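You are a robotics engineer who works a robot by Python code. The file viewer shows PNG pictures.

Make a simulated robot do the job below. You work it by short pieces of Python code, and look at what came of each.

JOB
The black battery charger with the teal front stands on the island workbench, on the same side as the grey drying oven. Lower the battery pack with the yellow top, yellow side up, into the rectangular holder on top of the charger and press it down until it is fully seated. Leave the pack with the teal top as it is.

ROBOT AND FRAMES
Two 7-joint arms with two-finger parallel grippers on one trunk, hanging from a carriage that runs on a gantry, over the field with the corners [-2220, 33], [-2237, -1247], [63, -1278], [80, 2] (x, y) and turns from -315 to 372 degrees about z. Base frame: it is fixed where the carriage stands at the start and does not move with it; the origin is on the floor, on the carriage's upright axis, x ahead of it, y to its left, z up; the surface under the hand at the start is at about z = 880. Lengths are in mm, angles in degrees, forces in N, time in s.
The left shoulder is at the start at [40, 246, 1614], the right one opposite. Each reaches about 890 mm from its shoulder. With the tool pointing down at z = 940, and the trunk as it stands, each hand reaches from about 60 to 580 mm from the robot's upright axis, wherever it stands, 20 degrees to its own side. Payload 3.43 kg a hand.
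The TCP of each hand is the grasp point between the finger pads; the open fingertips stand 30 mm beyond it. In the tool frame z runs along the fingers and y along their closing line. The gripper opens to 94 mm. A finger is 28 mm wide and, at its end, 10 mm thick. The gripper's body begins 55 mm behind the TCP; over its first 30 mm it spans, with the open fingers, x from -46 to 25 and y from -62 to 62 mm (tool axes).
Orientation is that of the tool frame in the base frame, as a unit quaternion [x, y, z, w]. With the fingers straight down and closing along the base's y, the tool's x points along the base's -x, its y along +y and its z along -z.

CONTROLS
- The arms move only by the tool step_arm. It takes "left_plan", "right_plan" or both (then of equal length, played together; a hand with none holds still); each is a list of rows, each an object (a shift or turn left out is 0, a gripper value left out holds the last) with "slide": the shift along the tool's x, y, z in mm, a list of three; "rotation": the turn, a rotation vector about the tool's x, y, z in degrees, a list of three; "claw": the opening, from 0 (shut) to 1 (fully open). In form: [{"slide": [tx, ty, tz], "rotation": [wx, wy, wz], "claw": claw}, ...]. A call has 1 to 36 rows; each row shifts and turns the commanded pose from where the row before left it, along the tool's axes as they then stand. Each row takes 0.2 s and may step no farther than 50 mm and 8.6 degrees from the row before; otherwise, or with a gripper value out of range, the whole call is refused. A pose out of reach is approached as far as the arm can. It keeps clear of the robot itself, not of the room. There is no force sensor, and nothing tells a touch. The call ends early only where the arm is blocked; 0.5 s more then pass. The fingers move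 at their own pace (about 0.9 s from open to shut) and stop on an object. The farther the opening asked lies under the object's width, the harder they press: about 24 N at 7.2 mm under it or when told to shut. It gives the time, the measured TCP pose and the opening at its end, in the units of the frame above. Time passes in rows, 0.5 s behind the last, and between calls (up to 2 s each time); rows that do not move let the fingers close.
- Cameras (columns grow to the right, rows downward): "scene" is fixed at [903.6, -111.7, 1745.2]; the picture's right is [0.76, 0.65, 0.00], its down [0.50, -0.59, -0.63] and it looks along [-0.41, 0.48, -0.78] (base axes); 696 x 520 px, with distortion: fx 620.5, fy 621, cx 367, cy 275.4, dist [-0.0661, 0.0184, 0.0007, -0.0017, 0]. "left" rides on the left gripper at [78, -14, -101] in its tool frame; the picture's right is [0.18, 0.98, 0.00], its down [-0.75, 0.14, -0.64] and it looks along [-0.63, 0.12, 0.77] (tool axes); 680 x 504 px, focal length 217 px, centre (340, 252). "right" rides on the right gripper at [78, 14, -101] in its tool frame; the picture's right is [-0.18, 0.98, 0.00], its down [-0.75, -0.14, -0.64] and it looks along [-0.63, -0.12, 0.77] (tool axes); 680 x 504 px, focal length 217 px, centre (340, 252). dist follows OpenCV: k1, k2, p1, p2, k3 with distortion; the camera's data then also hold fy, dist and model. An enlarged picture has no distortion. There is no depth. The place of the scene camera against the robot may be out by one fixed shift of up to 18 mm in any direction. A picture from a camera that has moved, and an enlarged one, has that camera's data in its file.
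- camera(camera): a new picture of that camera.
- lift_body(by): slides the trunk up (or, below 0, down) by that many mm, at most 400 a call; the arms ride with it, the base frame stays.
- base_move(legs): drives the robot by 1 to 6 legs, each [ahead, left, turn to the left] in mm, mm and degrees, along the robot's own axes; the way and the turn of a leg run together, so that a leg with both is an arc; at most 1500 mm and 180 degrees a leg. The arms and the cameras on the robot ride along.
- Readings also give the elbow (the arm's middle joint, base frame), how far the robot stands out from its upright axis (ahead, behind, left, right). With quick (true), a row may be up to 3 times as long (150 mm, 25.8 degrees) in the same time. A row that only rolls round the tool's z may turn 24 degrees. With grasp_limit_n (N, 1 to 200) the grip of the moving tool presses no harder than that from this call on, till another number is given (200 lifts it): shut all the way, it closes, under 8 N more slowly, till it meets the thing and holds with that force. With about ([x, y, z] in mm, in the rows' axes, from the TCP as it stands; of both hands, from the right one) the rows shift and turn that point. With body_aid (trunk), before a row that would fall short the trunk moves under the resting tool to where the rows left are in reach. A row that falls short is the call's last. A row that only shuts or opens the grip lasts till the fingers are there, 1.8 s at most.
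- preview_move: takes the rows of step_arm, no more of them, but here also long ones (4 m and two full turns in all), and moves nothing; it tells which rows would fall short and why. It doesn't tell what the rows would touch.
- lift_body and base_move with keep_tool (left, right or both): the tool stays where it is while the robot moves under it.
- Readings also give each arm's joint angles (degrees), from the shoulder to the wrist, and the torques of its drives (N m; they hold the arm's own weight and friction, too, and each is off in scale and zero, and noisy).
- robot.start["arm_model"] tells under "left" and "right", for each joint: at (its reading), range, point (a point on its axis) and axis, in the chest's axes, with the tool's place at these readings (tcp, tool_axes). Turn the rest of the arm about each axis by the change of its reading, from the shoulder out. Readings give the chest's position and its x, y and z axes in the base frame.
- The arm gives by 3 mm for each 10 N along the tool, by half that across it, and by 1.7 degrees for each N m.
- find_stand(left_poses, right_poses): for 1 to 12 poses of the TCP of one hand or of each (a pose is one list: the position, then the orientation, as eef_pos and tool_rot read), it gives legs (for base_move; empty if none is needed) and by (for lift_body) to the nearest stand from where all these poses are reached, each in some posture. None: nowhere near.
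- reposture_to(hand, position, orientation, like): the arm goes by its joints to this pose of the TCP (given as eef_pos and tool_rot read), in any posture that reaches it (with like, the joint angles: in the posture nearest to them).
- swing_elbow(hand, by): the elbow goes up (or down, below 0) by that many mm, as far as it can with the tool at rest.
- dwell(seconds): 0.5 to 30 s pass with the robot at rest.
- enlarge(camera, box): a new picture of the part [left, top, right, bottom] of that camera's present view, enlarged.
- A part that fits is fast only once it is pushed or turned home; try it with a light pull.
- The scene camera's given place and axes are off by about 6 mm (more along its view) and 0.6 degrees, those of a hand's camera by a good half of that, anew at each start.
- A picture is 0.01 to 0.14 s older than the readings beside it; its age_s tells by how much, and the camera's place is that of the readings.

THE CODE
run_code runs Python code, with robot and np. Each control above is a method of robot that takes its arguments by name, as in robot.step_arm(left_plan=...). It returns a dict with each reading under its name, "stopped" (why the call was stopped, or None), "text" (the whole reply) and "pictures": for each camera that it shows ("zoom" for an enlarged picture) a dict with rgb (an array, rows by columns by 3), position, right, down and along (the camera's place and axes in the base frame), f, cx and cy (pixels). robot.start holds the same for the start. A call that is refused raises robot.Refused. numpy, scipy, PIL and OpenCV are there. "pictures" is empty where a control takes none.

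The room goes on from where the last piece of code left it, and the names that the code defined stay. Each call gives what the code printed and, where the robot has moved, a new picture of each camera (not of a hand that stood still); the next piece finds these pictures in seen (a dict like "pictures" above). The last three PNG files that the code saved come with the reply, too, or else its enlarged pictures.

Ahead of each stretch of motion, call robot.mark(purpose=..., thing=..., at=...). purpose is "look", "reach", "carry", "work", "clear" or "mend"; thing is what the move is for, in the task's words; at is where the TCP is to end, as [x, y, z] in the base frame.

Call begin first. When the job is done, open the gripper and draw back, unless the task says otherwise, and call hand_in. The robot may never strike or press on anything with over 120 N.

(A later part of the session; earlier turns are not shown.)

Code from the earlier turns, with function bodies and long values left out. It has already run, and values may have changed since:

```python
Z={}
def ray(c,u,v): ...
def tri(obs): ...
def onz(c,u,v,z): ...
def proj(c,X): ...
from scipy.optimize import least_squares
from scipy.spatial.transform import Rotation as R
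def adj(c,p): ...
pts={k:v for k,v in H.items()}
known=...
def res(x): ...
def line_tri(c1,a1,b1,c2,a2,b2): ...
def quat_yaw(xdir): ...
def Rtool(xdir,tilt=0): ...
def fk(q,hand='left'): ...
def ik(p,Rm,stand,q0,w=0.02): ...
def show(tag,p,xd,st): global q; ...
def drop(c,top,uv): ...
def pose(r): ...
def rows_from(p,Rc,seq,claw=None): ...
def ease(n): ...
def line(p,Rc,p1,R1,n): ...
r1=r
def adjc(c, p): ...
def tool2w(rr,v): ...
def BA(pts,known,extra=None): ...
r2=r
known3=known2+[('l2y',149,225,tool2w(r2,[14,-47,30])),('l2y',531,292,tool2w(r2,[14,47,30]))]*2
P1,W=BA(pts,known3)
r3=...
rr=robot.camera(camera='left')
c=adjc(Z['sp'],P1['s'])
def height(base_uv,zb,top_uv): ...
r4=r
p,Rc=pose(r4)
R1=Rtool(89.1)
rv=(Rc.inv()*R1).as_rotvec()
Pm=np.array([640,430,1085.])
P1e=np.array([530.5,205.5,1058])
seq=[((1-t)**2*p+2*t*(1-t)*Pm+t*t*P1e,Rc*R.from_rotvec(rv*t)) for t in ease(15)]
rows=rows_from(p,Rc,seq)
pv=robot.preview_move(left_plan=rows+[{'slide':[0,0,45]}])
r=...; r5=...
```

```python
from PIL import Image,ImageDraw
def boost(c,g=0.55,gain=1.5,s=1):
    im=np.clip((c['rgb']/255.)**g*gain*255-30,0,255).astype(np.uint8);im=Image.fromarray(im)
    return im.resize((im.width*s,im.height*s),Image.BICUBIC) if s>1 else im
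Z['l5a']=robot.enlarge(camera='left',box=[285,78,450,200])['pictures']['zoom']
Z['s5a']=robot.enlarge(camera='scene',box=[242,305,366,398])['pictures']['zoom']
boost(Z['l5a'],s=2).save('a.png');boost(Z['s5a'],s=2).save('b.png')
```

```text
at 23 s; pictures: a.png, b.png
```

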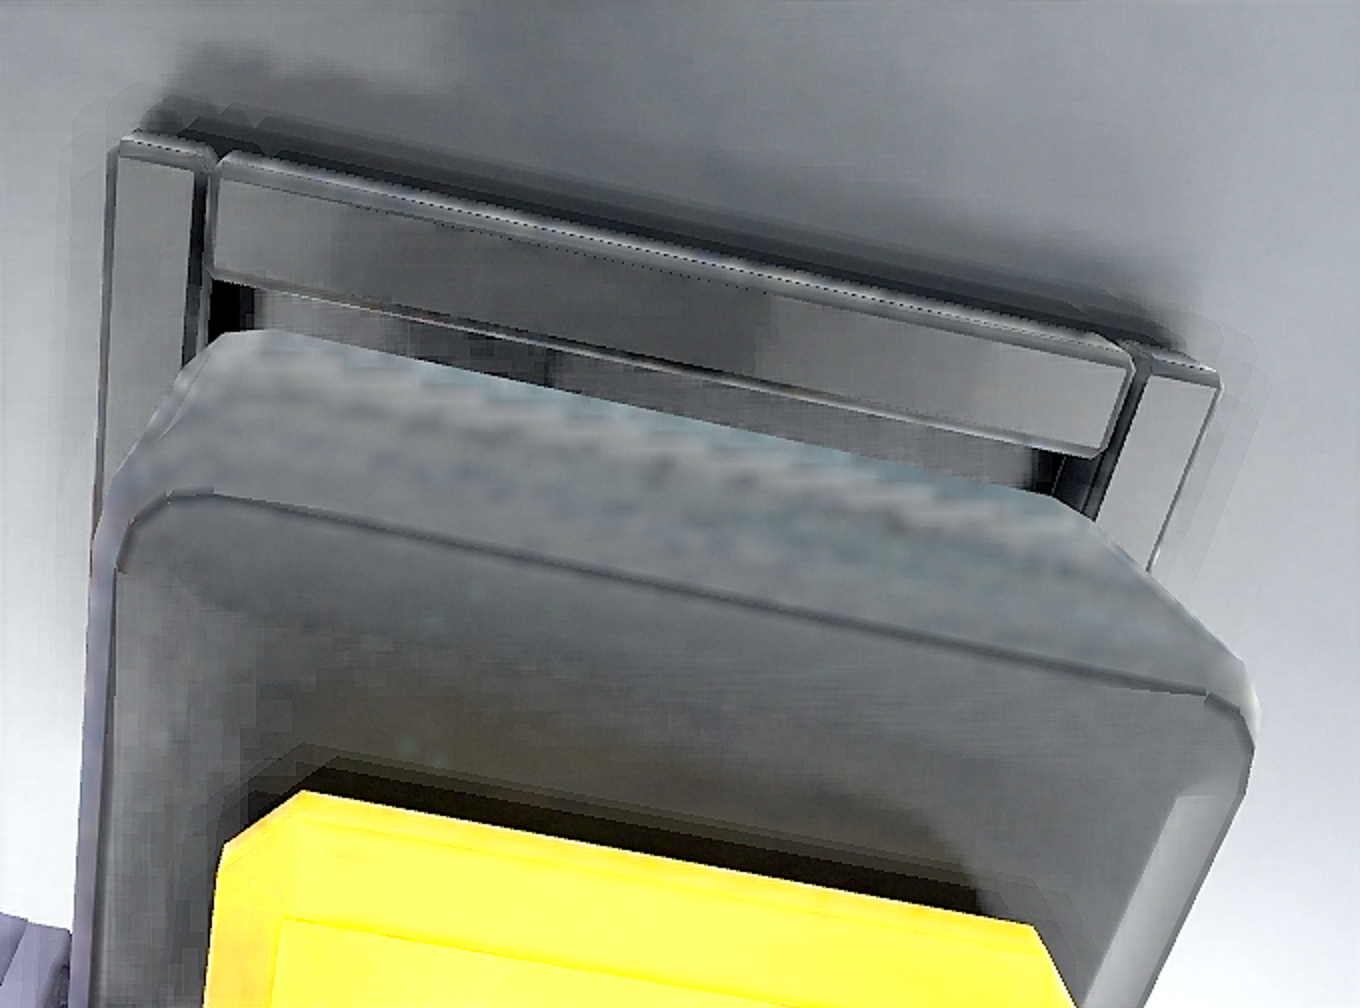

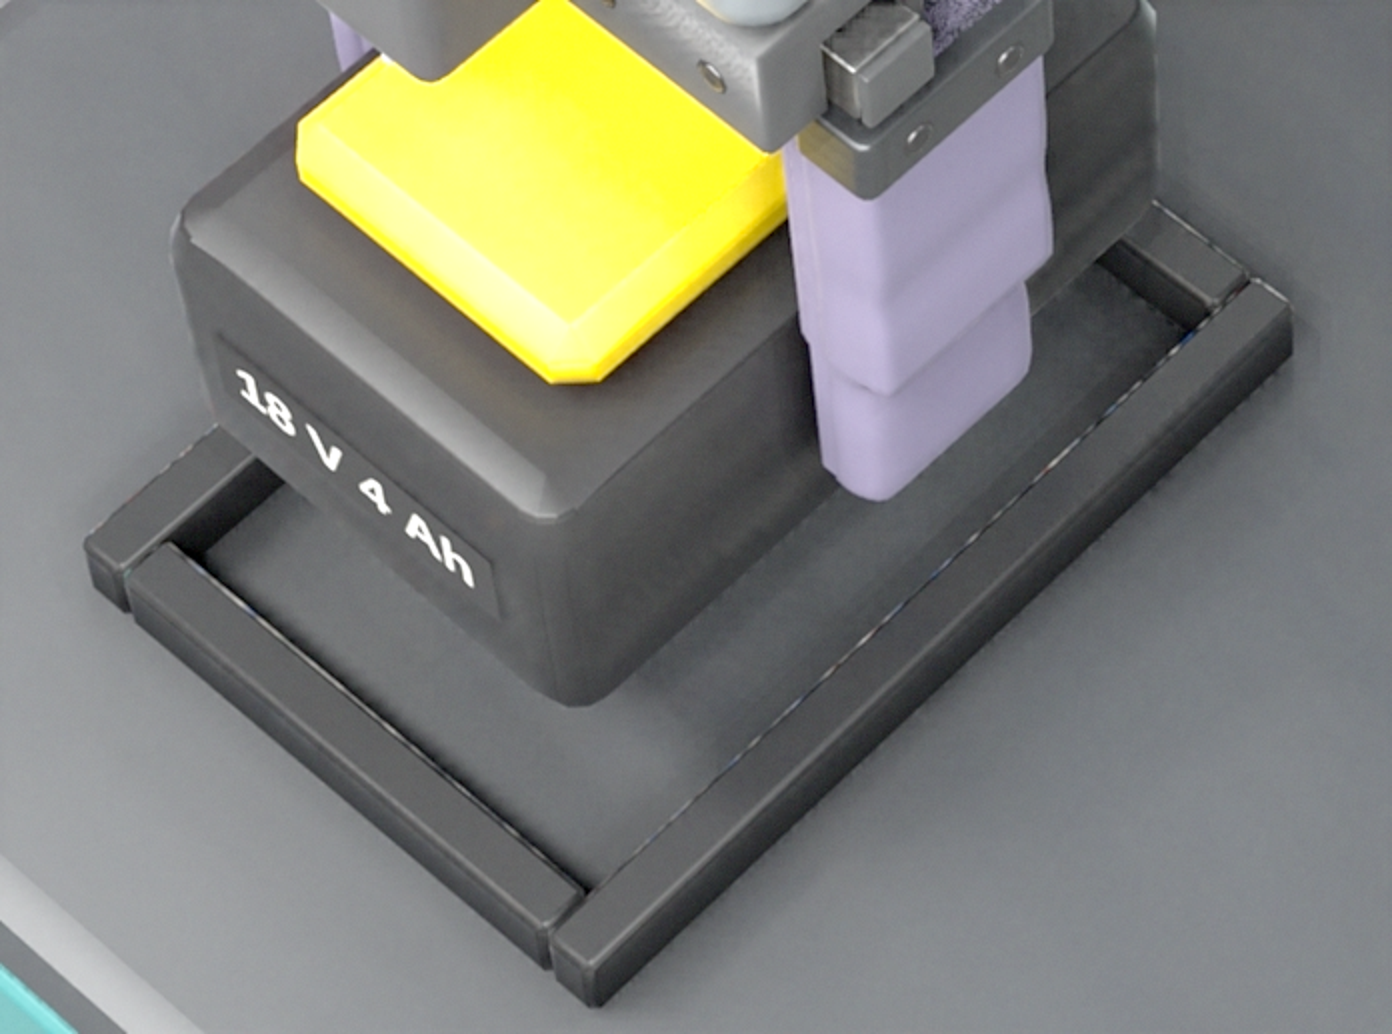

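```python
# params
names0=dict(hx=530.5,hy=205.5,hyaw=89.1,hz=989.5,Li=118,Wi=78,t=8,hc=1.0,
 L=114,Wd=76,H=45,rad=4,cl=72,cw=43,Ht=58.5,px=0,py=0,pz=50.5,prx=0,pry=0,prz=0,
 tx=830.5,ty=451,tyaw=140.7,tz=880.4)
keys=list(names0)
def frame(xdir,o):
    a=np.radians(xdir);x=np.array([np.cos(a),np.sin(a),0]);y=np.array([np.sin(a),-np.cos(a),0]);return np.array(o,float),np.stack([x,y,[0,0,1.]],1)
def held(m,rr,dp=np.zeros(6)):
    p,Rc=pose(rr);p=p+dp[:3];Rc=R.from_rotvec(np.radians(dp[3:]))*Rc
    M=(Rc*R.from_rotvec(np.radians([m['prx'],m['pry'],m['prz']]))).as_matrix()@np.diag([1,1,-1.])
    return p+Rc.apply([m['px'],m['py'],m['pz']]),M
def T(F,v): return F[0]+F[1]@np.array(v,float)
def raydist(c,uv,a,b):
    p,d=ray(c,*uv);e=(b-a)/np.linalg.norm(b-a);n=np.cross(d,e);n/=np.linalg.norm(n);return (a-p)@n
def sil(c,uv,F,a,b,rad):
    return abs(raydist(c,uv,T(F,a),T(F,b)))-rad
def ptres(c,uv,X):
    z=(X-c['position'])@c['along'];return (proj(c,X)-uv)*z/c['f']
h2=lambda *a:np.array(a)/2
def model_res(m,C,rr_of,verbose=False):
    out=[]
    def add(tag,v,s):
        v=np.atleast_1d(v);out.extend(v/s)
        if verbose:print(tag,np.round(v,2))
    HF=frame(m['hyaw'],[m['hx'],m['hy'],m['hz']]);a=m['Li']/2;b=m['Wi']/2;t=m['t'];hc=m['hc']
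    # holder top-face corners (x toward +y of base, y toward +x of base)
    for cam,uv,v,s in [('l5a',h2(119,156),(a+t-hc,-b-t+hc,0),.2),('l5a',h2(196,171),(a+t-hc,-b-hc,0),.2),('l5a',h2(1149,376),(a+t-hc,b+hc,0),.2),('l5a',h2(1217,388),(a+t-hc,b+t-hc,0),.2),
        ('l5a',h2(214,265),(a+hc,-b+hc,0),.3),('l5a',h2(1100,447),(a+hc,b-hc,0),.3),
        ('s5a',h2(556,935),(-a-t+hc,b+hc,0),.4),('s5a',h2(590,963),(-a-t+hc,b+t-hc,0),.4),('s5a',h2(1254,281),(a+t-hc,b+hc,0),.4),('s5a',h2(1290,306),(a+t-hc,b+t-hc,0),.4),
        ('s5a',h2(86,541),(-a-t+hc,-b-t+hc,0),.4),('s5a',h2(121,567),(-a-t+hc,-b-hc,0),.4),('s5a',h2(172,542),(-a-hc,-b+hc,0),.5),('s5a',h2(583,893),(-a-hc,b-hc,0),.5),
        ('lh',(46,93),(-a-t+hc,-b-t+hc,0),1),('lh',(526,182),(a+t-hc,-b-t+hc,0),1),('lh',(586,430),(a+t-hc,b+t-hc,0),1),('lh',(194,367),(-a-t+hc,b+t-hc,0),1),
        ('rh',(114,92),(-a-t+hc,-b-t+hc,0),1),('rh',(467,374),(a+t-hc,b+t-hc,0),1),('rh',(79,444),(-a-t+hc,b+t-hc,0),1)]:
        add(('h',cam),ptres(C[cam],uv,T(HF,v)),s)
    for uv in(h2(260,290),h2(1050,448)): add('hin',sil(C['l5a'],uv,HF,(a+hc,-9,-hc),(a+hc,9,-hc),hc),.2)
    for uv,y in((h2(104,480),-b-t+hc),(h2(183,360),-b-hc),(h2(1101,510),b+hc),(h2(1150,565),b+t-hc)): add('hside',raydist(C['l5a'],uv,T(HF,(0,y,0)),T(HF,(9,y,0))),.3)
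    F=held(m,r5,rr_of['5']);r_=m['rad'];A=m['L']/2-r_;B=m['Wd']/2-r_;Hh=m['H']-r_
    for cam,uvs,p0,p1,s in [('l5a',[h2(290,333),h2(1040,494)],(A,-9,r_),(A,9,r_),.2),
        ('l5a',[h2(89,600),h2(75,900)],(0,-B,Hh),(9,-B,Hh),.25),('l5a',[h2(1240,800),h2(1148,1000)],(0,B,Hh),(9,B,Hh),.25),
        ('l5y',[(173,440)],(0,-B,Hh),(9,-B,Hh),.4),('l5y',[(403,480)],(0,B,Hh),(9,B,Hh),.4),
        ('l5a',[h2(1130,554),h2(1220,641)],(A,B,0),(A,B,9),.3),('l5a',[h2(170,392),h2(122,468)],(A,-B,0),(A,-B,9),.3),
        ('s5a',[h2(630,674),h2(825,497),h2(1100,255)],(0,B,r_),(9,B,r_),.4),('s5a',[h2(235,441),h2(535,683)],(-A,0,r_),(-A,9,r_),.4),
        ('s5a',[h2(174,262),h2(208,395)],(-A,-B,0),(-A,-B,9),.4),('s5a',[h2(1156,30),h2(1156,185)],(A,B,0),(A,B,9),.4),
        ('s5a',[h2(205,186),h2(335,80)],(0,-B,Hh),(9,-B,Hh),.4)]:
        for uv in uvs: add(('p',cam,p0),sil(C[cam],uv,F,p0,p1,r_),s)
    cl=m['cl']/2;cw=m['cw']/2;Ht=m['Ht']
    for cam,uv,v,s in [('l5a',h2(283,917),(cl,-cw,Ht),.3),('l5y',(237,317),(cl,-cw,Ht),.3),('l5y',(443,350),(cl,cw,Ht),.4),('s5a',h2(570,320),(-cl,cw,Ht),.5)]:
        add(('cap',cam),ptres(C[cam],uv,T(F,v)),s)
    TF=frame(m['tyaw'],[m['tx'],m['ty'],m['tz']])
    for n,v in dict(ya=(cl,-cw,Ht),yb=(cl,cw,Ht),yc=(-cl,cw,Ht),yd=(-cl,-cw,Ht)).items():
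        for cam,u,w in pts[n]: add((n,cam),ptres(C[cam],(u,w),T(TF,v)),.8)
    for cam,uvs,p0,p1,s in [('l2y',[(260,38),(465,75)],(A,-9,r_),(A,9,r_),.4),('l2y',[(199,130),(187,420)],(0,-B,Hh),(9,-B,Hh),.4),('l2y',[(510,180),(407,450)],(0,B,Hh),(9,B,Hh),.4),('l2y',[(215,449),(380,469)],(-A,-9,Hh),(-A,9,Hh),.6),
        ('l1y',[(255,32),(440,63)],(A,-9,r_),(A,9,r_),.6),('l1y',[(218,80),(186,405)],(0,-B,Hh),(9,-B,Hh),.6),('l1y',[(472,130),(400,445)],(0,B,Hh),(9,B,Hh),.6),('l1y',[(205,440),(375,468)],(-A,-9,Hh),(-A,9,Hh),.6)]:
        for uv in uvs: add(('t',cam),sil(C[cam],uv,TF,p0,p1,r_),s)
    G=held(m,r3)
    add('grasp',G[0]-TF[0],1.0);add('graspR',np.degrees(R.from_matrix(G[1]@TF[1].T).as_rotvec()),.4)
    add('py',m['py'],.5);add('prz',m['prz'],.3);add('tz',m['tz']-880,1.5);add('hc',m['hc']-1,.3)
    return out
cams=['l5a','l5y','s5a','lh','rh','sy','ry','l1y','l2y','sl','sr','s1g']
shot={'lh':0,'l1y':1,'l2y':2,'l5a':3,'l5y':3}
def unpack(x):
    m=dict(zip(keys,x[:len(keys)]));y=x[len(keys):];P={'s':y[:6],'r':y[6:12],'l':y[12:18]};D=y[18:].reshape(4,6)
    C={}
    for k in cams:
        c=adjc(Z[k],P[k[0]])
        if k in shot:
            d=D[shot[k]];rr=[robot.start,r1,r2,r5][shot[k]];p=pose(rr)[0];Rd=R.from_rotvec(np.radians(d[3:]))
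            c['position']=p+d[:3]+Rd.apply(c['position']-p)
            for kk in('right','down','along'):c[kk]=Rd.apply(c[kk])
        C[k]=c
    return m,P,D,C
def fres(x,verbose=False):
    m,P,D,C=unpack(x);r=model_res(m,C,{'5':D[3]},verbose)
    for a,u,v,Xi in known3: r+=list(ptres(C[a],(u,v),np.array(Xi))/1.5)
    r+=list(P['s']/[10,10,10,.5,.5,.5])+list(P['r']/[3,3,3,.3,.3,.3])+list(P['l']/[3,3,3,.3,.3,.3])+list((D/[.7,.7,.7,.15,.15,.15]).ravel())
    return np.array(r)
x0=np.r_[[names0[k] for k in keys],P1['s'],P1['r'],P1['l'],np.zeros(24)]
s=least_squares(fres,x0,loss='soft_l1',max_nfev=60)
m,P2,D,C=unpack(s.x);print(s.cost,{k:round(float(v),2) for k,v in m.items()},P2,D)
F=held(m,r5,D[3]);HF=frame(m['hyaw'],[m['hx'],m['hy'],m['hz']])
print('pack bottom centre in holder frame',HF[1].T@(F[0]-HF[0]),'rot (base)',np.degrees(R.from_matrix(F[1]@HF[1].T).as_rotvec()))
_=fres(s.x,True)
```

```text
41.031311996101955 {'hx': 531.3, 'hy': 205.11, 'hyaw': 89.26, 'hz': 990.19, 'Li': 115.84, 'Wi': 77.65, 't': 7.91, 'hc': 0.96, 'L': 108.22, 'Wd': 69.96, 'H': 43.8, 'rad': 0.62, 'cl': 71.7, 'cw': 43.36, 'Ht': 57.67, 'px': -0.5, 'py': -0.06, 'pz': 49.97, 'prx': -0.13, 'pry': 0.21, 'prz': -0.03, 'tx': 830.41, 'ty': 450.86, 'tyaw': 140.99, 'tz': 881.05} {'s': array([  9.76,  -1.47, -11.22,  -0.09,   0.21,  -0.35]), 'r': array([ 0.37,  0.32,  5.85, -0.23, -0.09, -0.01]), 'l': array([-5.8 , -1.96, -1.22,  0.02, -0.17,  0.06])} [[ 0.01  0.08  0.13 -0.04 -0.01  0.02]
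 [ 0.3   0.09 -0.91 -0.01 -0.08  0.04]
 [ 0.34 -0.51 -0.1  -0.02 -0.01 -0.15]
 [-0.33  0.37  0.32  0.06 -0.01  0.02]]
pack bottom centre in holder frame [ 4.31 -2.73 20.26] rot (base) [ 0.19 -0.38 -0.51]
('h', 'l5a') [-0.05 -0.04]
('h', 'l5a') [-0.04  0.06]
('h', 'l5a') [ 0.16 -0.18]
('h', 'l5a') [0.11 0.01]
('h', 'l5a') [-0.07  0.11]
('h', 'l5a') [0.02 0.16]
('h', 's5a') [-0.08 -0.2 ]
('h', 's5a') [-0.09 -0.12]
('h', 's5a') [0.03 0.12]
('h', 's5a') [-0.3   0.12]
('h', 's5a') [0.79 0.09]
('h', 's5a') [0.31 0.15]
('h', 's5a') [-0.51  0.62]
('h', 's5a') [-0.49 -0.11]
('h', 'lh') [-0.57 -0.24]
('h', 'lh') [0.26 0.04]
('h', 'lh') [ 0.31 -0.09]
('h', 'lh') [0.1  0.57]
('h', 'rh') [0.57 0.33]
('h', 'rh') [-1.24 -0.76]
('h', 'rh') [0.45 0.05]
hin [0.13]
hin [-0.15]
hside [-0.03]
hside [-0.03]
hside [-0.06]
hside [-0.13]
('p', 'l5a', (np.float64(53.489055896988624), -9, np.float64(0.6187240700559883))) [-0.03]
('p', 'l5a', (np.float64(53.489055896988624), -9, np.float64(0.6187240700559883))) [-0.05]
('p', 'l5a', (0, np.float64(-34.36257979532269), np.float64(43.18599409447716))) [0.14]
('p', 'l5a', (0, np.float64(-34.36257979532269), np.float64(43.18599409447716))) [0.07]
('p', 'l5a', (0, np.float64(34.36257979532269), np.float64(43.18599409447716))) [-0.07]
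('p', 'l5a', (0, np.float64(34.36257979532269), np.float64(43.18599409447716))) [-0.22]
('p', 'l5y', (0, np.float64(-34.36257979532269), np.float64(43.18599409447716))) [-0.02]
('p', 'l5y', (0, np.float64(34.36257979532269), np.float64(43.18599409447716))) [0.91]
('p', 'l5a', (np.float64(53.489055896988624), np.float64(34.36257979532269), 0)) [-0.15]
('p', 'l5a', (np.float64(53.489055896988624), np.float64(34.36257979532269), 0)) [-0.06]
('p', 'l5a', (np.float64(53.489055896988624), np.float64(-34.36257979532269), 0)) [0.12]
('p', 'l5a', (np.float64(53.489055896988624), np.float64(-34.36257979532269), 0)) [0.14]
('p', 's5a', (0, np.float64(34.36257979532269), np.float64(0.6187240700559883))) [0.14]
('p', 's5a', (0, np.float64(34.36257979532269), np.float64(0.6187240700559883))) [0.26]
('p', 's5a', (0, np.float64(34.36257979532269), np.float64(0.6187240700559883))) [-0.31]
('p', 's5a', (np.float64(-53.489055896988624), 0, np.float64(0.6187240700559883))) [-0.22]
('p', 's5a', (np.float64(-53.489055896988624), 0, np.float64(0.6187240700559883))) [-0.13]
('p', 's5a', (np.float64(-53.489055896988624), np.float64(-34.36257979532269), 0)) [-0.06]
('p', 's5a', (np.float64(-53.489055896988624), np.float64(-34.36257979532269), 0)) [0.08]
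('p', 's5a', (np.float64(53.489055896988624), np.float64(34.36257979532269), 0)) [0.37]
('p', 's5a', (np.float64(53.489055896988624), np.float64(34.36257979532269), 0)) [1.32]
('p', 's5a', (0, np.float64(-34.36257979532269), np.float64(43.18599409447716))) [-0.47]
('p', 's5a', (0, np.float64(-34.36257979532269), np.float64(43.18599409447716))) [-0.55]
('cap', 'l5a') [0.07 0.11]
('cap', 'l5y') [-0.04 -0.14]
('cap', 'l5y') [0.04 0.57]
('cap', 's5a') [-0.08  0.48]
('ya', 'sy') [ 0.13 -0.92]
('ya', 'ry') [-0.02  0.14]
('ya', 'l1y') [0.15 0.63]
('ya', 'l2y') [-0.12 -0.29]
('yb', 'sy') [-0.74 -0.06]
('yb', 'ry') [ 0.08 -0.36]
('yb', 'l1y') [-0.09  0.13]
('yb', 'l2y') [ 0.29 -0.15]
('yc', 'sy') [-0.2  -0.19]
('yc', 'ry') [ 0.83 -0.23]
('yc', 'l1y') [ 1.41 -2.12]
('yc', 'l2y') [-0.53  0.17]
('yd', 'sy') [1.77 0.9 ]
('yd', 'ry') [-1.35  0.89]
('yd', 'l1y') [-0.03 -2.  ]
('yd', 'l2y') [-0.23  0.04]
('t', 'l2y') [0.01]
('t', 'l2y') [0.2]
('t', 'l2y') [-0.42]
('t', 'l2y') [-0.24]
('t', 'l2y') [-0.21]
('t', 'l2y') [-0.23]
('t', 'l2y') [0.12]
('t', 'l2y') [-0.27]
('t', 'l1y') [0.38]
('t', 'l1y') [1.83]
('t', 'l1y') [0.13]
('t', 'l1y') [0.59]
('t', 'l1y') [0.82]
('t', 'l1y') [0.25]
('t', 'l1y') [-0.07]
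('t', 'l1y') [-0.24]
grasp [ 2.09 -0.28 -0.52]
graspR [ 0.04 -0.1  -0.11]
py [-0.06]
prz [-0.03]
tz [1.05]
hc [-0.04]
at 23 s; pictures: none, as the robot has not moved
```

```python
p,Rc=pose(r5)
dR=R.from_matrix(HF[1]@F[1].T)
tgt=HF[0]+[0,0,4.5]
p1=tgt+dR.apply(p+D[3][:3]-F[0])-D[3][:3];R1=dR*Rc
print(p1,R1.as_quat())
rows=rows_from(p,Rc,line(p,Rc,p1,R1,4))
r=robot.step_arm(left_plan=rows);r6=r;print(r['text'])
Z['l6a']=robot.enlarge(camera='left',box=[285,85,450,207])['pictures']['zoom']
Z['s6a']=robot.enlarge(camera='scene',box=[242,305,366,398])['pictures']['zoom']
boost(Z['l6a'],s=2).save('a.png');boost(Z['s6a'],s=2).save('b.png')
```

```text
[ 531.8   205.42 1044.34] [ 0.71  0.7  -0.    0.  ]
t: 24.2
left_eef_pos: [531.6, 202.9, 1044.4]
left_tool_rot: [0.711, 0.703, -0.005, 0.002]
left_grip_width: 76.3
left_joint angles: [-18.5, -9.6, 36.9, 119.0, 25.6, -99.6, -113.9]
left_joint torques: [2.43, 6.08, 1.28, 12.45, 0.04, 0.13, -0.01]
left_elbow: [175.7, 186.6, 1208.0]
right_eef_pos: [523.6, -362.1, 1147.7]
right_tool_rot: [0.341, 0.94, 0.0, 0.001]
right_grip_width: 94.0
right_joint angles: [34.6, -15.2, -21.0, 65.2, 0.7, -102.6, 25.0]
right_joint torques: [15.66, -10.67, -0.17, 6.17, 0.16, -0.02, 0.01]
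right_elbow: [174.4, -270.9, 1286.7]
left joints allow a turn about the tool's z of: [40.0, -310.0]
trunk travel left (down, up): [-692.0, 89.0]
robot x, y, heading: [78.3, -2.1, -39.9]
stands out: [624.0, 118.0, 524.0, 317.0]
chest position: [78.0, -0.9, 1538.4]
chest axes: [[0.7677, -0.6408, -0.0001], [0.6408, 0.7677, -0.0003], [0.0003, 0.0002, 1.0]]
at 24 s; pictures: scene, left, a.png, b.png
```

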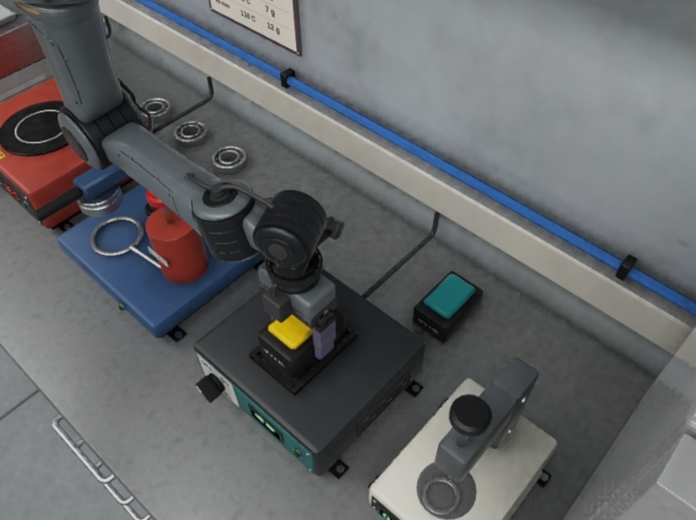

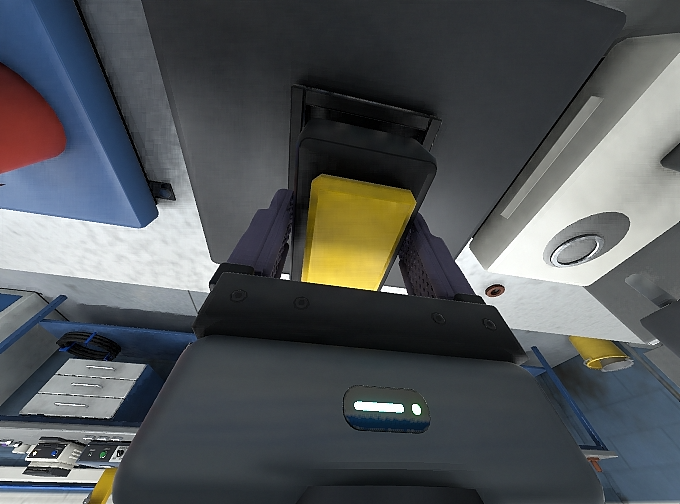

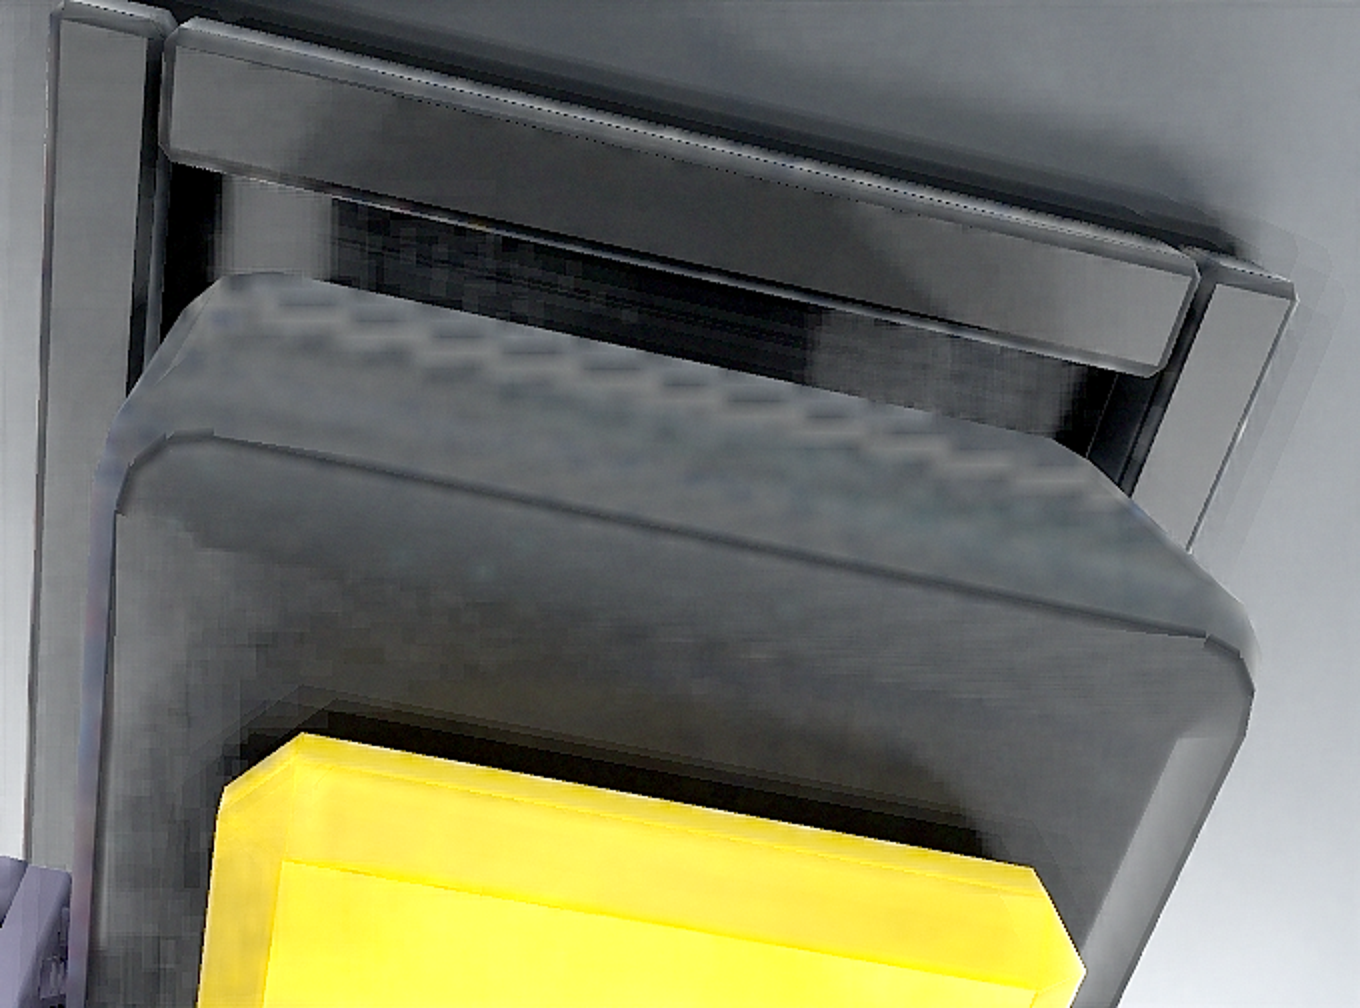

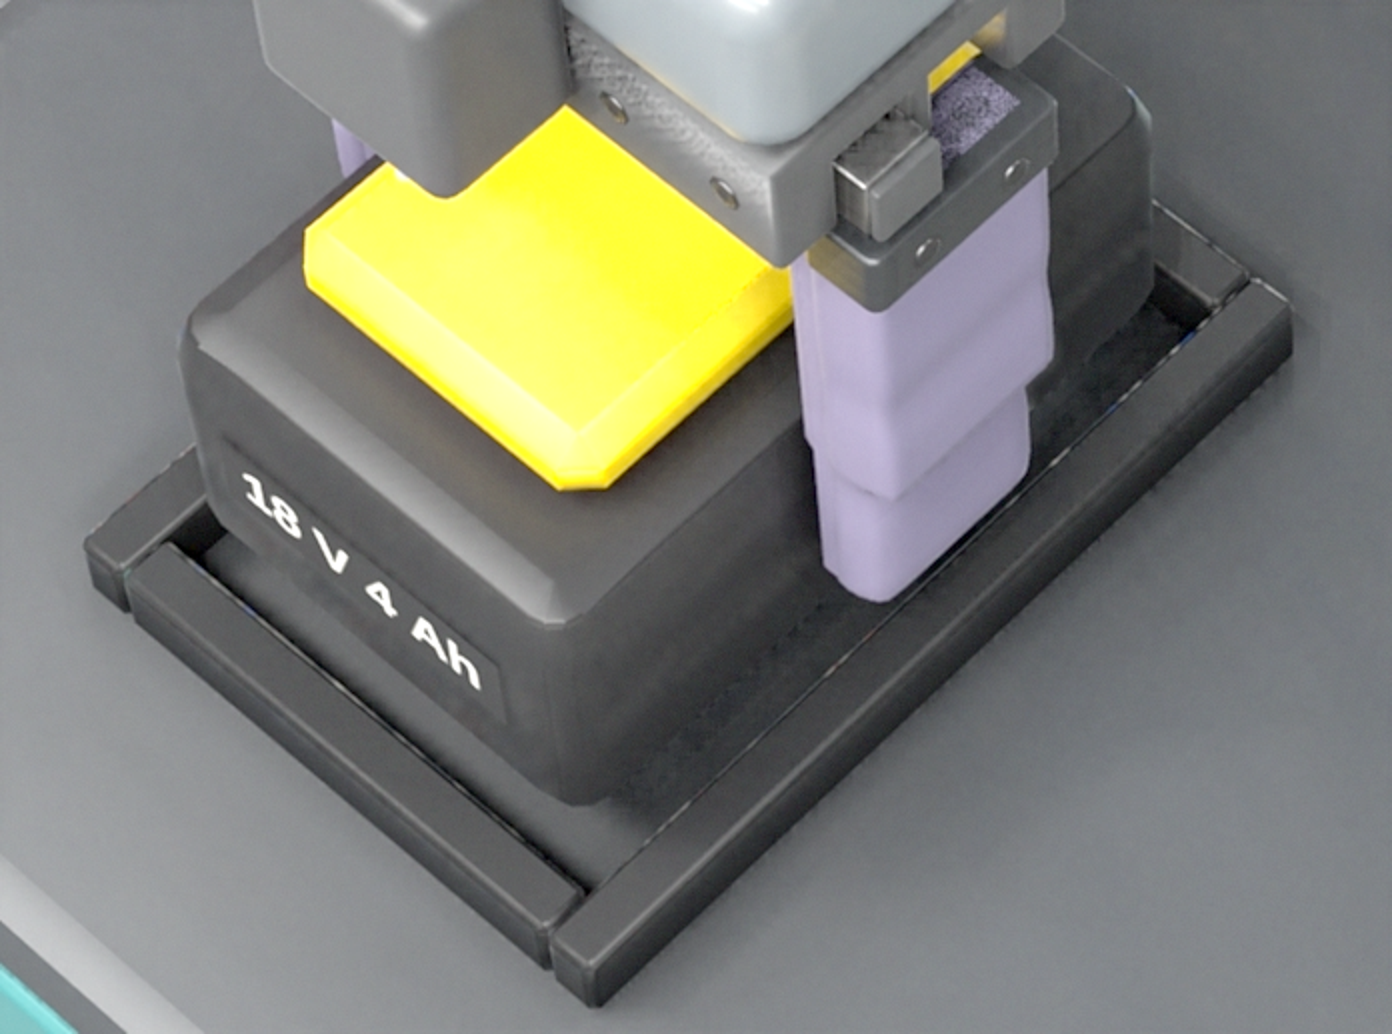

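```python
def camd(k,rr,d):
    c=adjc(Z[k],P2[k[0]])
    if k[0]=='l':
        p=pose(rr)[0];Rd=R.from_rotvec(np.radians(d[3:]));c['position']=p+d[:3]+Rd.apply(c['position']-p)
        for kk in('right','down','along'):c[kk]=Rd.apply(c[kk])
    return c
a=m['Li']/2;b=m['Wi']/2;t=m['t'];hc=m['hc'];r_=m['rad'];A=m['L']/2-r_;B=m['Wd']/2-r_
def f6(d):
    c=camd('l6a',r6,d);cs=camd('s6a',r6,d);F=held(m,r6,d);o=[]
    for uv,v in [(h2(62,22),(a+t-hc,-b-t+hc,0)),(h2(148,38),(a+t-hc,-b-hc,0)),(h2(1215,283),(a+t-hc,b+hc,0)),(h2(1290,297),(a+t-hc,b+t-hc,0)),(h2(170,146),(a+hc,-b+hc,0)),(h2(1159,367),(a+hc,b-hc,0))]:
        o+=list(ptres(c,uv,T(HF,v))/.2)
    for uv,y in((h2(38,620),-b-t+hc),(h2(127,385),-b-hc),(h2(1132,495),b+hc),(h2(1187,552),b+t-hc)): o.append(raydist(c,uv,T(HF,(0,y,0)),T(HF,(9,y,0)))/.3)
    o+=list((ptres(cs,h2(578,430),T(F,(-m['cl']/2,m['cw']/2,m['Ht'])))-[-.08,.48])/.3)
    o+=[sil(cs,h2(182,370),F,(-A,-B,0),(-A,-B,9),r_)/.4,(sil(cs,h2(1152,140),F,(A,B,0),(A,B,9),r_)-.37)/.4]
    o+=list(d/[1,1,1,.25,.25,.25]);return np.array(o)
s6=least_squares(f6,np.zeros(6));d6=s6.x;print(d6,s6.fun.round(1))
F6=held(m,r6,d6)
print('pack bottom centre in holder frame',HF[1].T@(F6[0]-HF[0]),'rot (base)',np.degrees(R.from_matrix(F6[1]@HF[1].T).as_rotvec()))
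print(np.round(np.degrees((pose(r6)[1]*R1.inv()).as_rotvec()),2))
```

```text
[ 0.03  0.69  1.95 -0.93  0.84  0.1 ] [-0.6 -1.3 -0.4  0.1  0.1  1.1  0.2  2.4 -1.   0.1 -1.3  0.9  0.6 -0.2
 -0.4 -1.  -4.2  0.6  5.3 -0.7  0.   0.7  2.  -3.7  3.4  0.4]
pack bottom centre in holder frame [-3.33 -0.64  6.23] rot (base) [-1.29  0.96  0.22]
[-0.3   0.11  0.14]
at 24 s; pictures: none, as the robot has not moved
```

```python
def hloc(c,uv,z): return HF[1].T@(onz(c,uv[0],uv[1],HF[0][2]+z)-HF[0])
for tag,k,rr,d,zb,wall,pk in[('5','l5a',r5,D[3],20.3,[h2(260,290),h2(1050,448)],[h2(290,333),h2(1040,494)]),('6 fit','l6a',r6,d6,6.2,[h2(200,168),h2(1140,374)],[h2(290,275),h2(1040,436)]),('6 raw','l6a',r6,np.zeros(6),4.5,[h2(200,168),h2(1140,374)],[h2(290,275),h2(1040,436)])]:
    c=camd(k,rr,d);print(tag,'wall',[hloc(c,uv,-1).round(1) for uv in wall],'pack',[hloc(c,uv,zb).round(1) for uv in pk], HF[1].T@(c['position']-HF[0]))
for k,rr in(('l5a',r5),('l6a',r6),('l5y',r5),('l2y',r2),('l1y',r1),('l3y',r3),('l4y',r4)):
    p,Rc=pose(rr);c=Z[k];print(k,Rc.inv().apply(c['position']-p),np.round(Rc.inv().apply(c['along'])*100,2),np.round(Rc.inv().apply(c['right'])*100,2),c['f'],c['cx'],c['cy'])
```

```text
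5 wall [array([ 57.8, -34. ,  -1. ]), array([58.1, 33.9, -1. ])] pack [array([ 58.6, -30.2,  20.3]), array([58. , 27.4, 20.3])] [ 82.26 -22.73 170.86]
6 fit wall [array([ 57.9, -35.5,  -1. ]), array([58.2, 37.2, -1. ])] pack [array([ 53.7, -27.7,   6.2]), array([54. , 29.1,  6.2])] [ 80.88 -17.5  154.97]
6 raw wall [array([ 58.4, -34.5,  -1. ]), array([58.4, 37.9, -1. ])] pack [array([ 53.8, -26.9,   4.5]), array([53.8, 30.3,  4.5])] [ 78.59 -18.82 154.09]
l5a [  76.06  -14.   -101.06] [-63.12  11.9   76.64] [18.57 98.27  0.04] 893.3 226.7 717.7
l6a [  78.66  -13.32 -100.93] [-62.97  12.01  76.75] [18.41 98.29 -0.26] 893.3 226.7 688.8
l5y [  76.06  -14.   -101.06] [-63.12  11.9   76.64] [18.57 98.27  0.04] 491.3 283.3 458.3
l2y [  76.89  -13.92 -102.19] [-63.14  11.92  76.63] [18.46 98.28 -0.1 ] 589.6 312.8 400.2
l1y [  77.76  -15.35 -102.03] [-63.24  11.78  76.56] [18.39 98.29  0.07] 1091.8 302.2 826.2
l3y [ 77.36 -15.69 -99.34] [-62.97  11.74  76.79] [18.26 98.32 -0.06] 545.9 314.8 332.6
l4y [  77.08  -13.73 -101.63] [-63.2   11.66  76.62] [18.21 98.33  0.05] 545.9 314.8 383.0
at 24 s; pictures: none, as the robot has not moved
```

```python
ks=['l5a','l6a','l2y','l1y','l3y','l4y']
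al=np.array([-.6303,.1188,.7672]);ri=np.array([.1847,.9828,0]);al/=np.linalg.norm(al);ri-=al*(ri@al);ri/=np.linalg.norm(ri);Bt=np.stack([ri,np.cross(al,ri),al],1)
def tool_from_cam(c):
    B=np.stack([c['right'],c['down'],c['along']],1);Rc=R.from_matrix(B@Bt.T)
    return {'left_eef_pos':c['position']-Rc.apply([78,-14,-101]),'left_tool_rot':Rc.as_quat()}
raw=dict(r1=r1,r2=r2,r3=r3,r5=r5,r6=r6)
r1,r2,r3,r5,r6=[tool_from_cam(Z[k]) for k in('l1y','l2y','l3y','l5a','l6a')]
for k,v in zip(raw,(r1,r2,r3,r5,r6)):print(k,raw[k]['left_eef_pos'],v['left_eef_pos'],np.degrees((pose(v)[1]*Rtool(89.26).inv()).as_rotvec()))
known3=known+[('s1g',444,413,tool2w(r1,[-14,47,30])),('s1g',152,449,tool2w(r1,[-14,-57,30])),('s1g',177,445,tool2w(r1,[-14,-47,30]))]+[('l2y',149,225,tool2w(r2,[14,-47,30])),('l2y',531,292,tool2w(r2,[14,47,30]))]
def fres2(x):
    global P2
    r=fres(x[:-6]);m,P2,D,C=unpack(x[:-6]);d=x[-6:]
    HF=frame(m['hyaw'],[m['hx'],m['hy'],m['hz']]);a=m['Li']/2;b=m['Wi']/2;t=m['t'];hc=m['hc'];r_=m['rad'];A=m['L']/2-r_;B=m['Wd']/2-r_
    c=camd('l6a',r6,d);cs=camd('s6a',r6,d);F=held(m,r6,d);o=[]
    for uv,v in [(h2(62,22),(a+t-hc,-b-t+hc,0)),(h2(148,38),(a+t-hc,-b-hc,0)),(h2(1215,283),(a+t-hc,b+hc,0)),(h2(1290,297),(a+t-hc,b+t-hc,0)),(h2(170,146),(a+hc,-b+hc,0)),(h2(1159,367),(a+hc,b-hc,0))]:
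        o+=list(ptres(c,uv,T(HF,v))/.2)
    for uv,y in((h2(38,620),-b-t+hc),(h2(127,385),-b-hc),(h2(1132,495),b+hc),(h2(1187,552),b+t-hc)): o.append(raydist(c,uv,T(HF,(0,y,0)),T(HF,(9,y,0)))/.3)
    o+=list((ptres(cs,h2(578,430),T(F,(-m['cl']/2,m['cw']/2,m['Ht']))))/.5)
    o+=[sil(cs,h2(182,370),F,(-A,-B,0),(-A,-B,9),r_)/.4,(sil(cs,h2(1152,140),F,(A,B,0),(A,B,9),r_))/.4,sil(cs,h2(250,558),F,(-A,0,r_),(-A,9,r_),r_)/.6,sil(cs,h2(545,790),F,(-A,0,r_),(-A,9,r_),r_)/.6]
    o+=list(d/[1,1,1,.2,.2,.2]);return np.r_[r,o]
s2=least_squares(fres2,np.r_[s.x,np.zeros(6)],loss='soft_l1',max_nfev=60)
m,P2,D,C=unpack(s2.x[:-6]);d6=s2.x[-6:];print(s2.cost,{k:round(float(v),2) for k,v in m.items()},P2,D,d6,s2.fun[-28:].round(1))
HF=frame(m['hyaw'],[m['hx'],m['hy'],m['hz']]);F6=held(m,r6,d6)
print('pack bottom centre in holder frame',HF[1].T@(F6[0]-HF[0]),'rot (base)',np.degrees(R.from_matrix(F6[1]@HF[1].T).as_rotvec()))
```

```text
r1 [829.0, 455.1, 1180.0] [ 828.44  453.63 1181.23] [ 0.1   0.21 50.44]
r2 [829.1, 455.0, 954.9] [830.15 454.3  956.21] [ 0.12  0.08 50.48]
r3 [832.0, 451.1, 930.5] [831.26 449.31 928.75] [-0.18 -0.06 51.45]
r5 [528.8, 209.6, 1060.1] [ 528.77  207.52 1060.27] [-0.16 -0.22 -0.51]
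r6 [531.6, 202.9, 1044.4] [ 532.46  203.63 1044.28] [-0.52  0.12  0.05]
41.992702300866696 {'hx': 531.7, 'hy': 204.87, 'hyaw': 89.26, 'hz': 991.17, 'Li': 115.75, 'Wi': 77.75, 't': 7.9, 'hc': 0.95, 'L': 107.99, 'Wd': 69.88, 'H': 45.37, 'rad': 0.65, 'cl': 71.58, 'cw': 43.41, 'Ht': 58.66, 'px': 1.14, 'py': -0.12, 'pz': 49.44, 'prx': 0.01, 'pry': 0.1, 'prz': -0.03, 'tx': 830.46, 'ty': 450.37, 'tyaw': 140.94, 'tz': 881.14} {'s': array([  8.71,  -1.31, -10.66,  -0.08,   0.27,  -0.37]), 'r': array([ 0.38,  0.84,  5.69, -0.26, -0.08, -0.  ]), 'l': array([-5.84, -0.53, -1.99,  0.07, -0.18,  0.08])} [[-0.02  0.04  0.08 -0.03  0.    0.02]
 [ 0.18 -0.05 -1.07 -0.03 -0.06  0.03]
 [-0.   -0.66 -0.18 -0.02 -0.01 -0.18]
 [-0.05  0.56  0.1   0.07 -0.03  0.01]] [-0.68 -0.11  0.45  0.    0.05  0.03] [-0.2 -1.   0.   0.3  0.6 -0.1  0.4  1.  -0.5  0.4 -0.5 -0.2  0.6  0.
 -0.1 -0.8 -0.3 -0.1  0.5  0.1 -0.   0.  -0.7 -0.1  0.5  0.   0.3  0.1]
pack bottom centre in holder frame [-0.65 -0.17  4.12] rot (base) [-0.41  0.18  0.1 ]
at 24 s; pictures: none, as the robot has not moved
```

```python
def wrench(rr,base):
    q=np.array(rr['left_joint angles']);tcp,_,P,Ax=fk(q)
    J=np.cross(Ax,(tcp-P)/1000.)
    dt=np.array(rr['left_joint torques'])-np.array(base['left_joint torques'])
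    Fc=np.linalg.lstsq(J[:6],-dt[:6],rcond=None)[0]
    return np.array(rr['chest axes']).T@Fc
p,Rc=pose(r6)
R1=R.from_rotvec(np.radians([.3,-.1,-.1]))*Rc
seq=[(p+[.1,.3,-2],R1),(p+[.1,.3,-6],R1),(p+[.1,.3,-11],R1),(p+[.1,.3,-15],R1),(p+[.1,.3,-17],R1)]
robot.mark(purpose='carry',thing='battery pack with the yellow top',at=[532,204,1027])
r=robot.step_arm(left_plan=rows_from(p,Rc,seq));r7=r;print(r['text']);print('force on hand',wrench(r7,raw['r6']))
Z['l7a']=robot.enlarge(camera='left',box=[280,80,455,210])['pictures']['zoom']
Z['s7a']=robot.enlarge(camera='scene',box=[242,305,366,398])['pictures']['zoom']
print(tool_from_cam(Z['l7a']))
boost(Z['l7a'],s=2).save('a.png');boost(Z['s7a'],s=2).save('b.png')
```

```text
t: 25.6
left_eef_pos: [533.3, 204.4, 1030.0]
left_tool_rot: [0.711, 0.703, -0.001, 0.001]
left_grip_width: 76.3
left_joint angles: [-18.0, -10.4, 37.1, 116.7, 25.4, -96.8, -114.2]
left_joint torques: [1.92, 5.36, 0.15, 10.06, 0.02, -0.14, 0.18]
left_elbow: [178.1, 180.6, 1209.3]
right_eef_pos: [523.8, -361.8, 1147.7]
right_tool_rot: [0.34, 0.94, 0.0, 0.0]
right_grip_width: 94.0
right_joint angles: [34.6, -15.2, -21.0, 65.2, 0.7, -102.6, 25.0]
right_joint torques: [15.46, -10.1, -0.12, 7.2, 0.19, 0.05, -0.06]
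right_elbow: [174.4, -270.9, 1286.7]
left joints allow a turn about the tool's z of: [30.0, -310.0]
trunk travel left (down, up): [-692.0, 89.0]
robot x, y, heading: [78.3, -2.1, -39.8]
stands out: [624.0, 115.0, 524.0, 316.0]
chest position: [78.2, -0.8, 1538.5]
chest axes: [[0.7677, -0.6408, -0.0001], [0.6408, 0.7677, 0.0], [0.0001, -0.0001, 1.0]]
force on hand [-1.41  1.13  7.08]
{'left_eef_pos': array([ 533.02,  202.23, 1030.55]), 'left_tool_rot': array([ 0.71,  0.7 , -0.  ,  0.  ])}
at 26 s; pictures: scene, left, a.png, b.png
```

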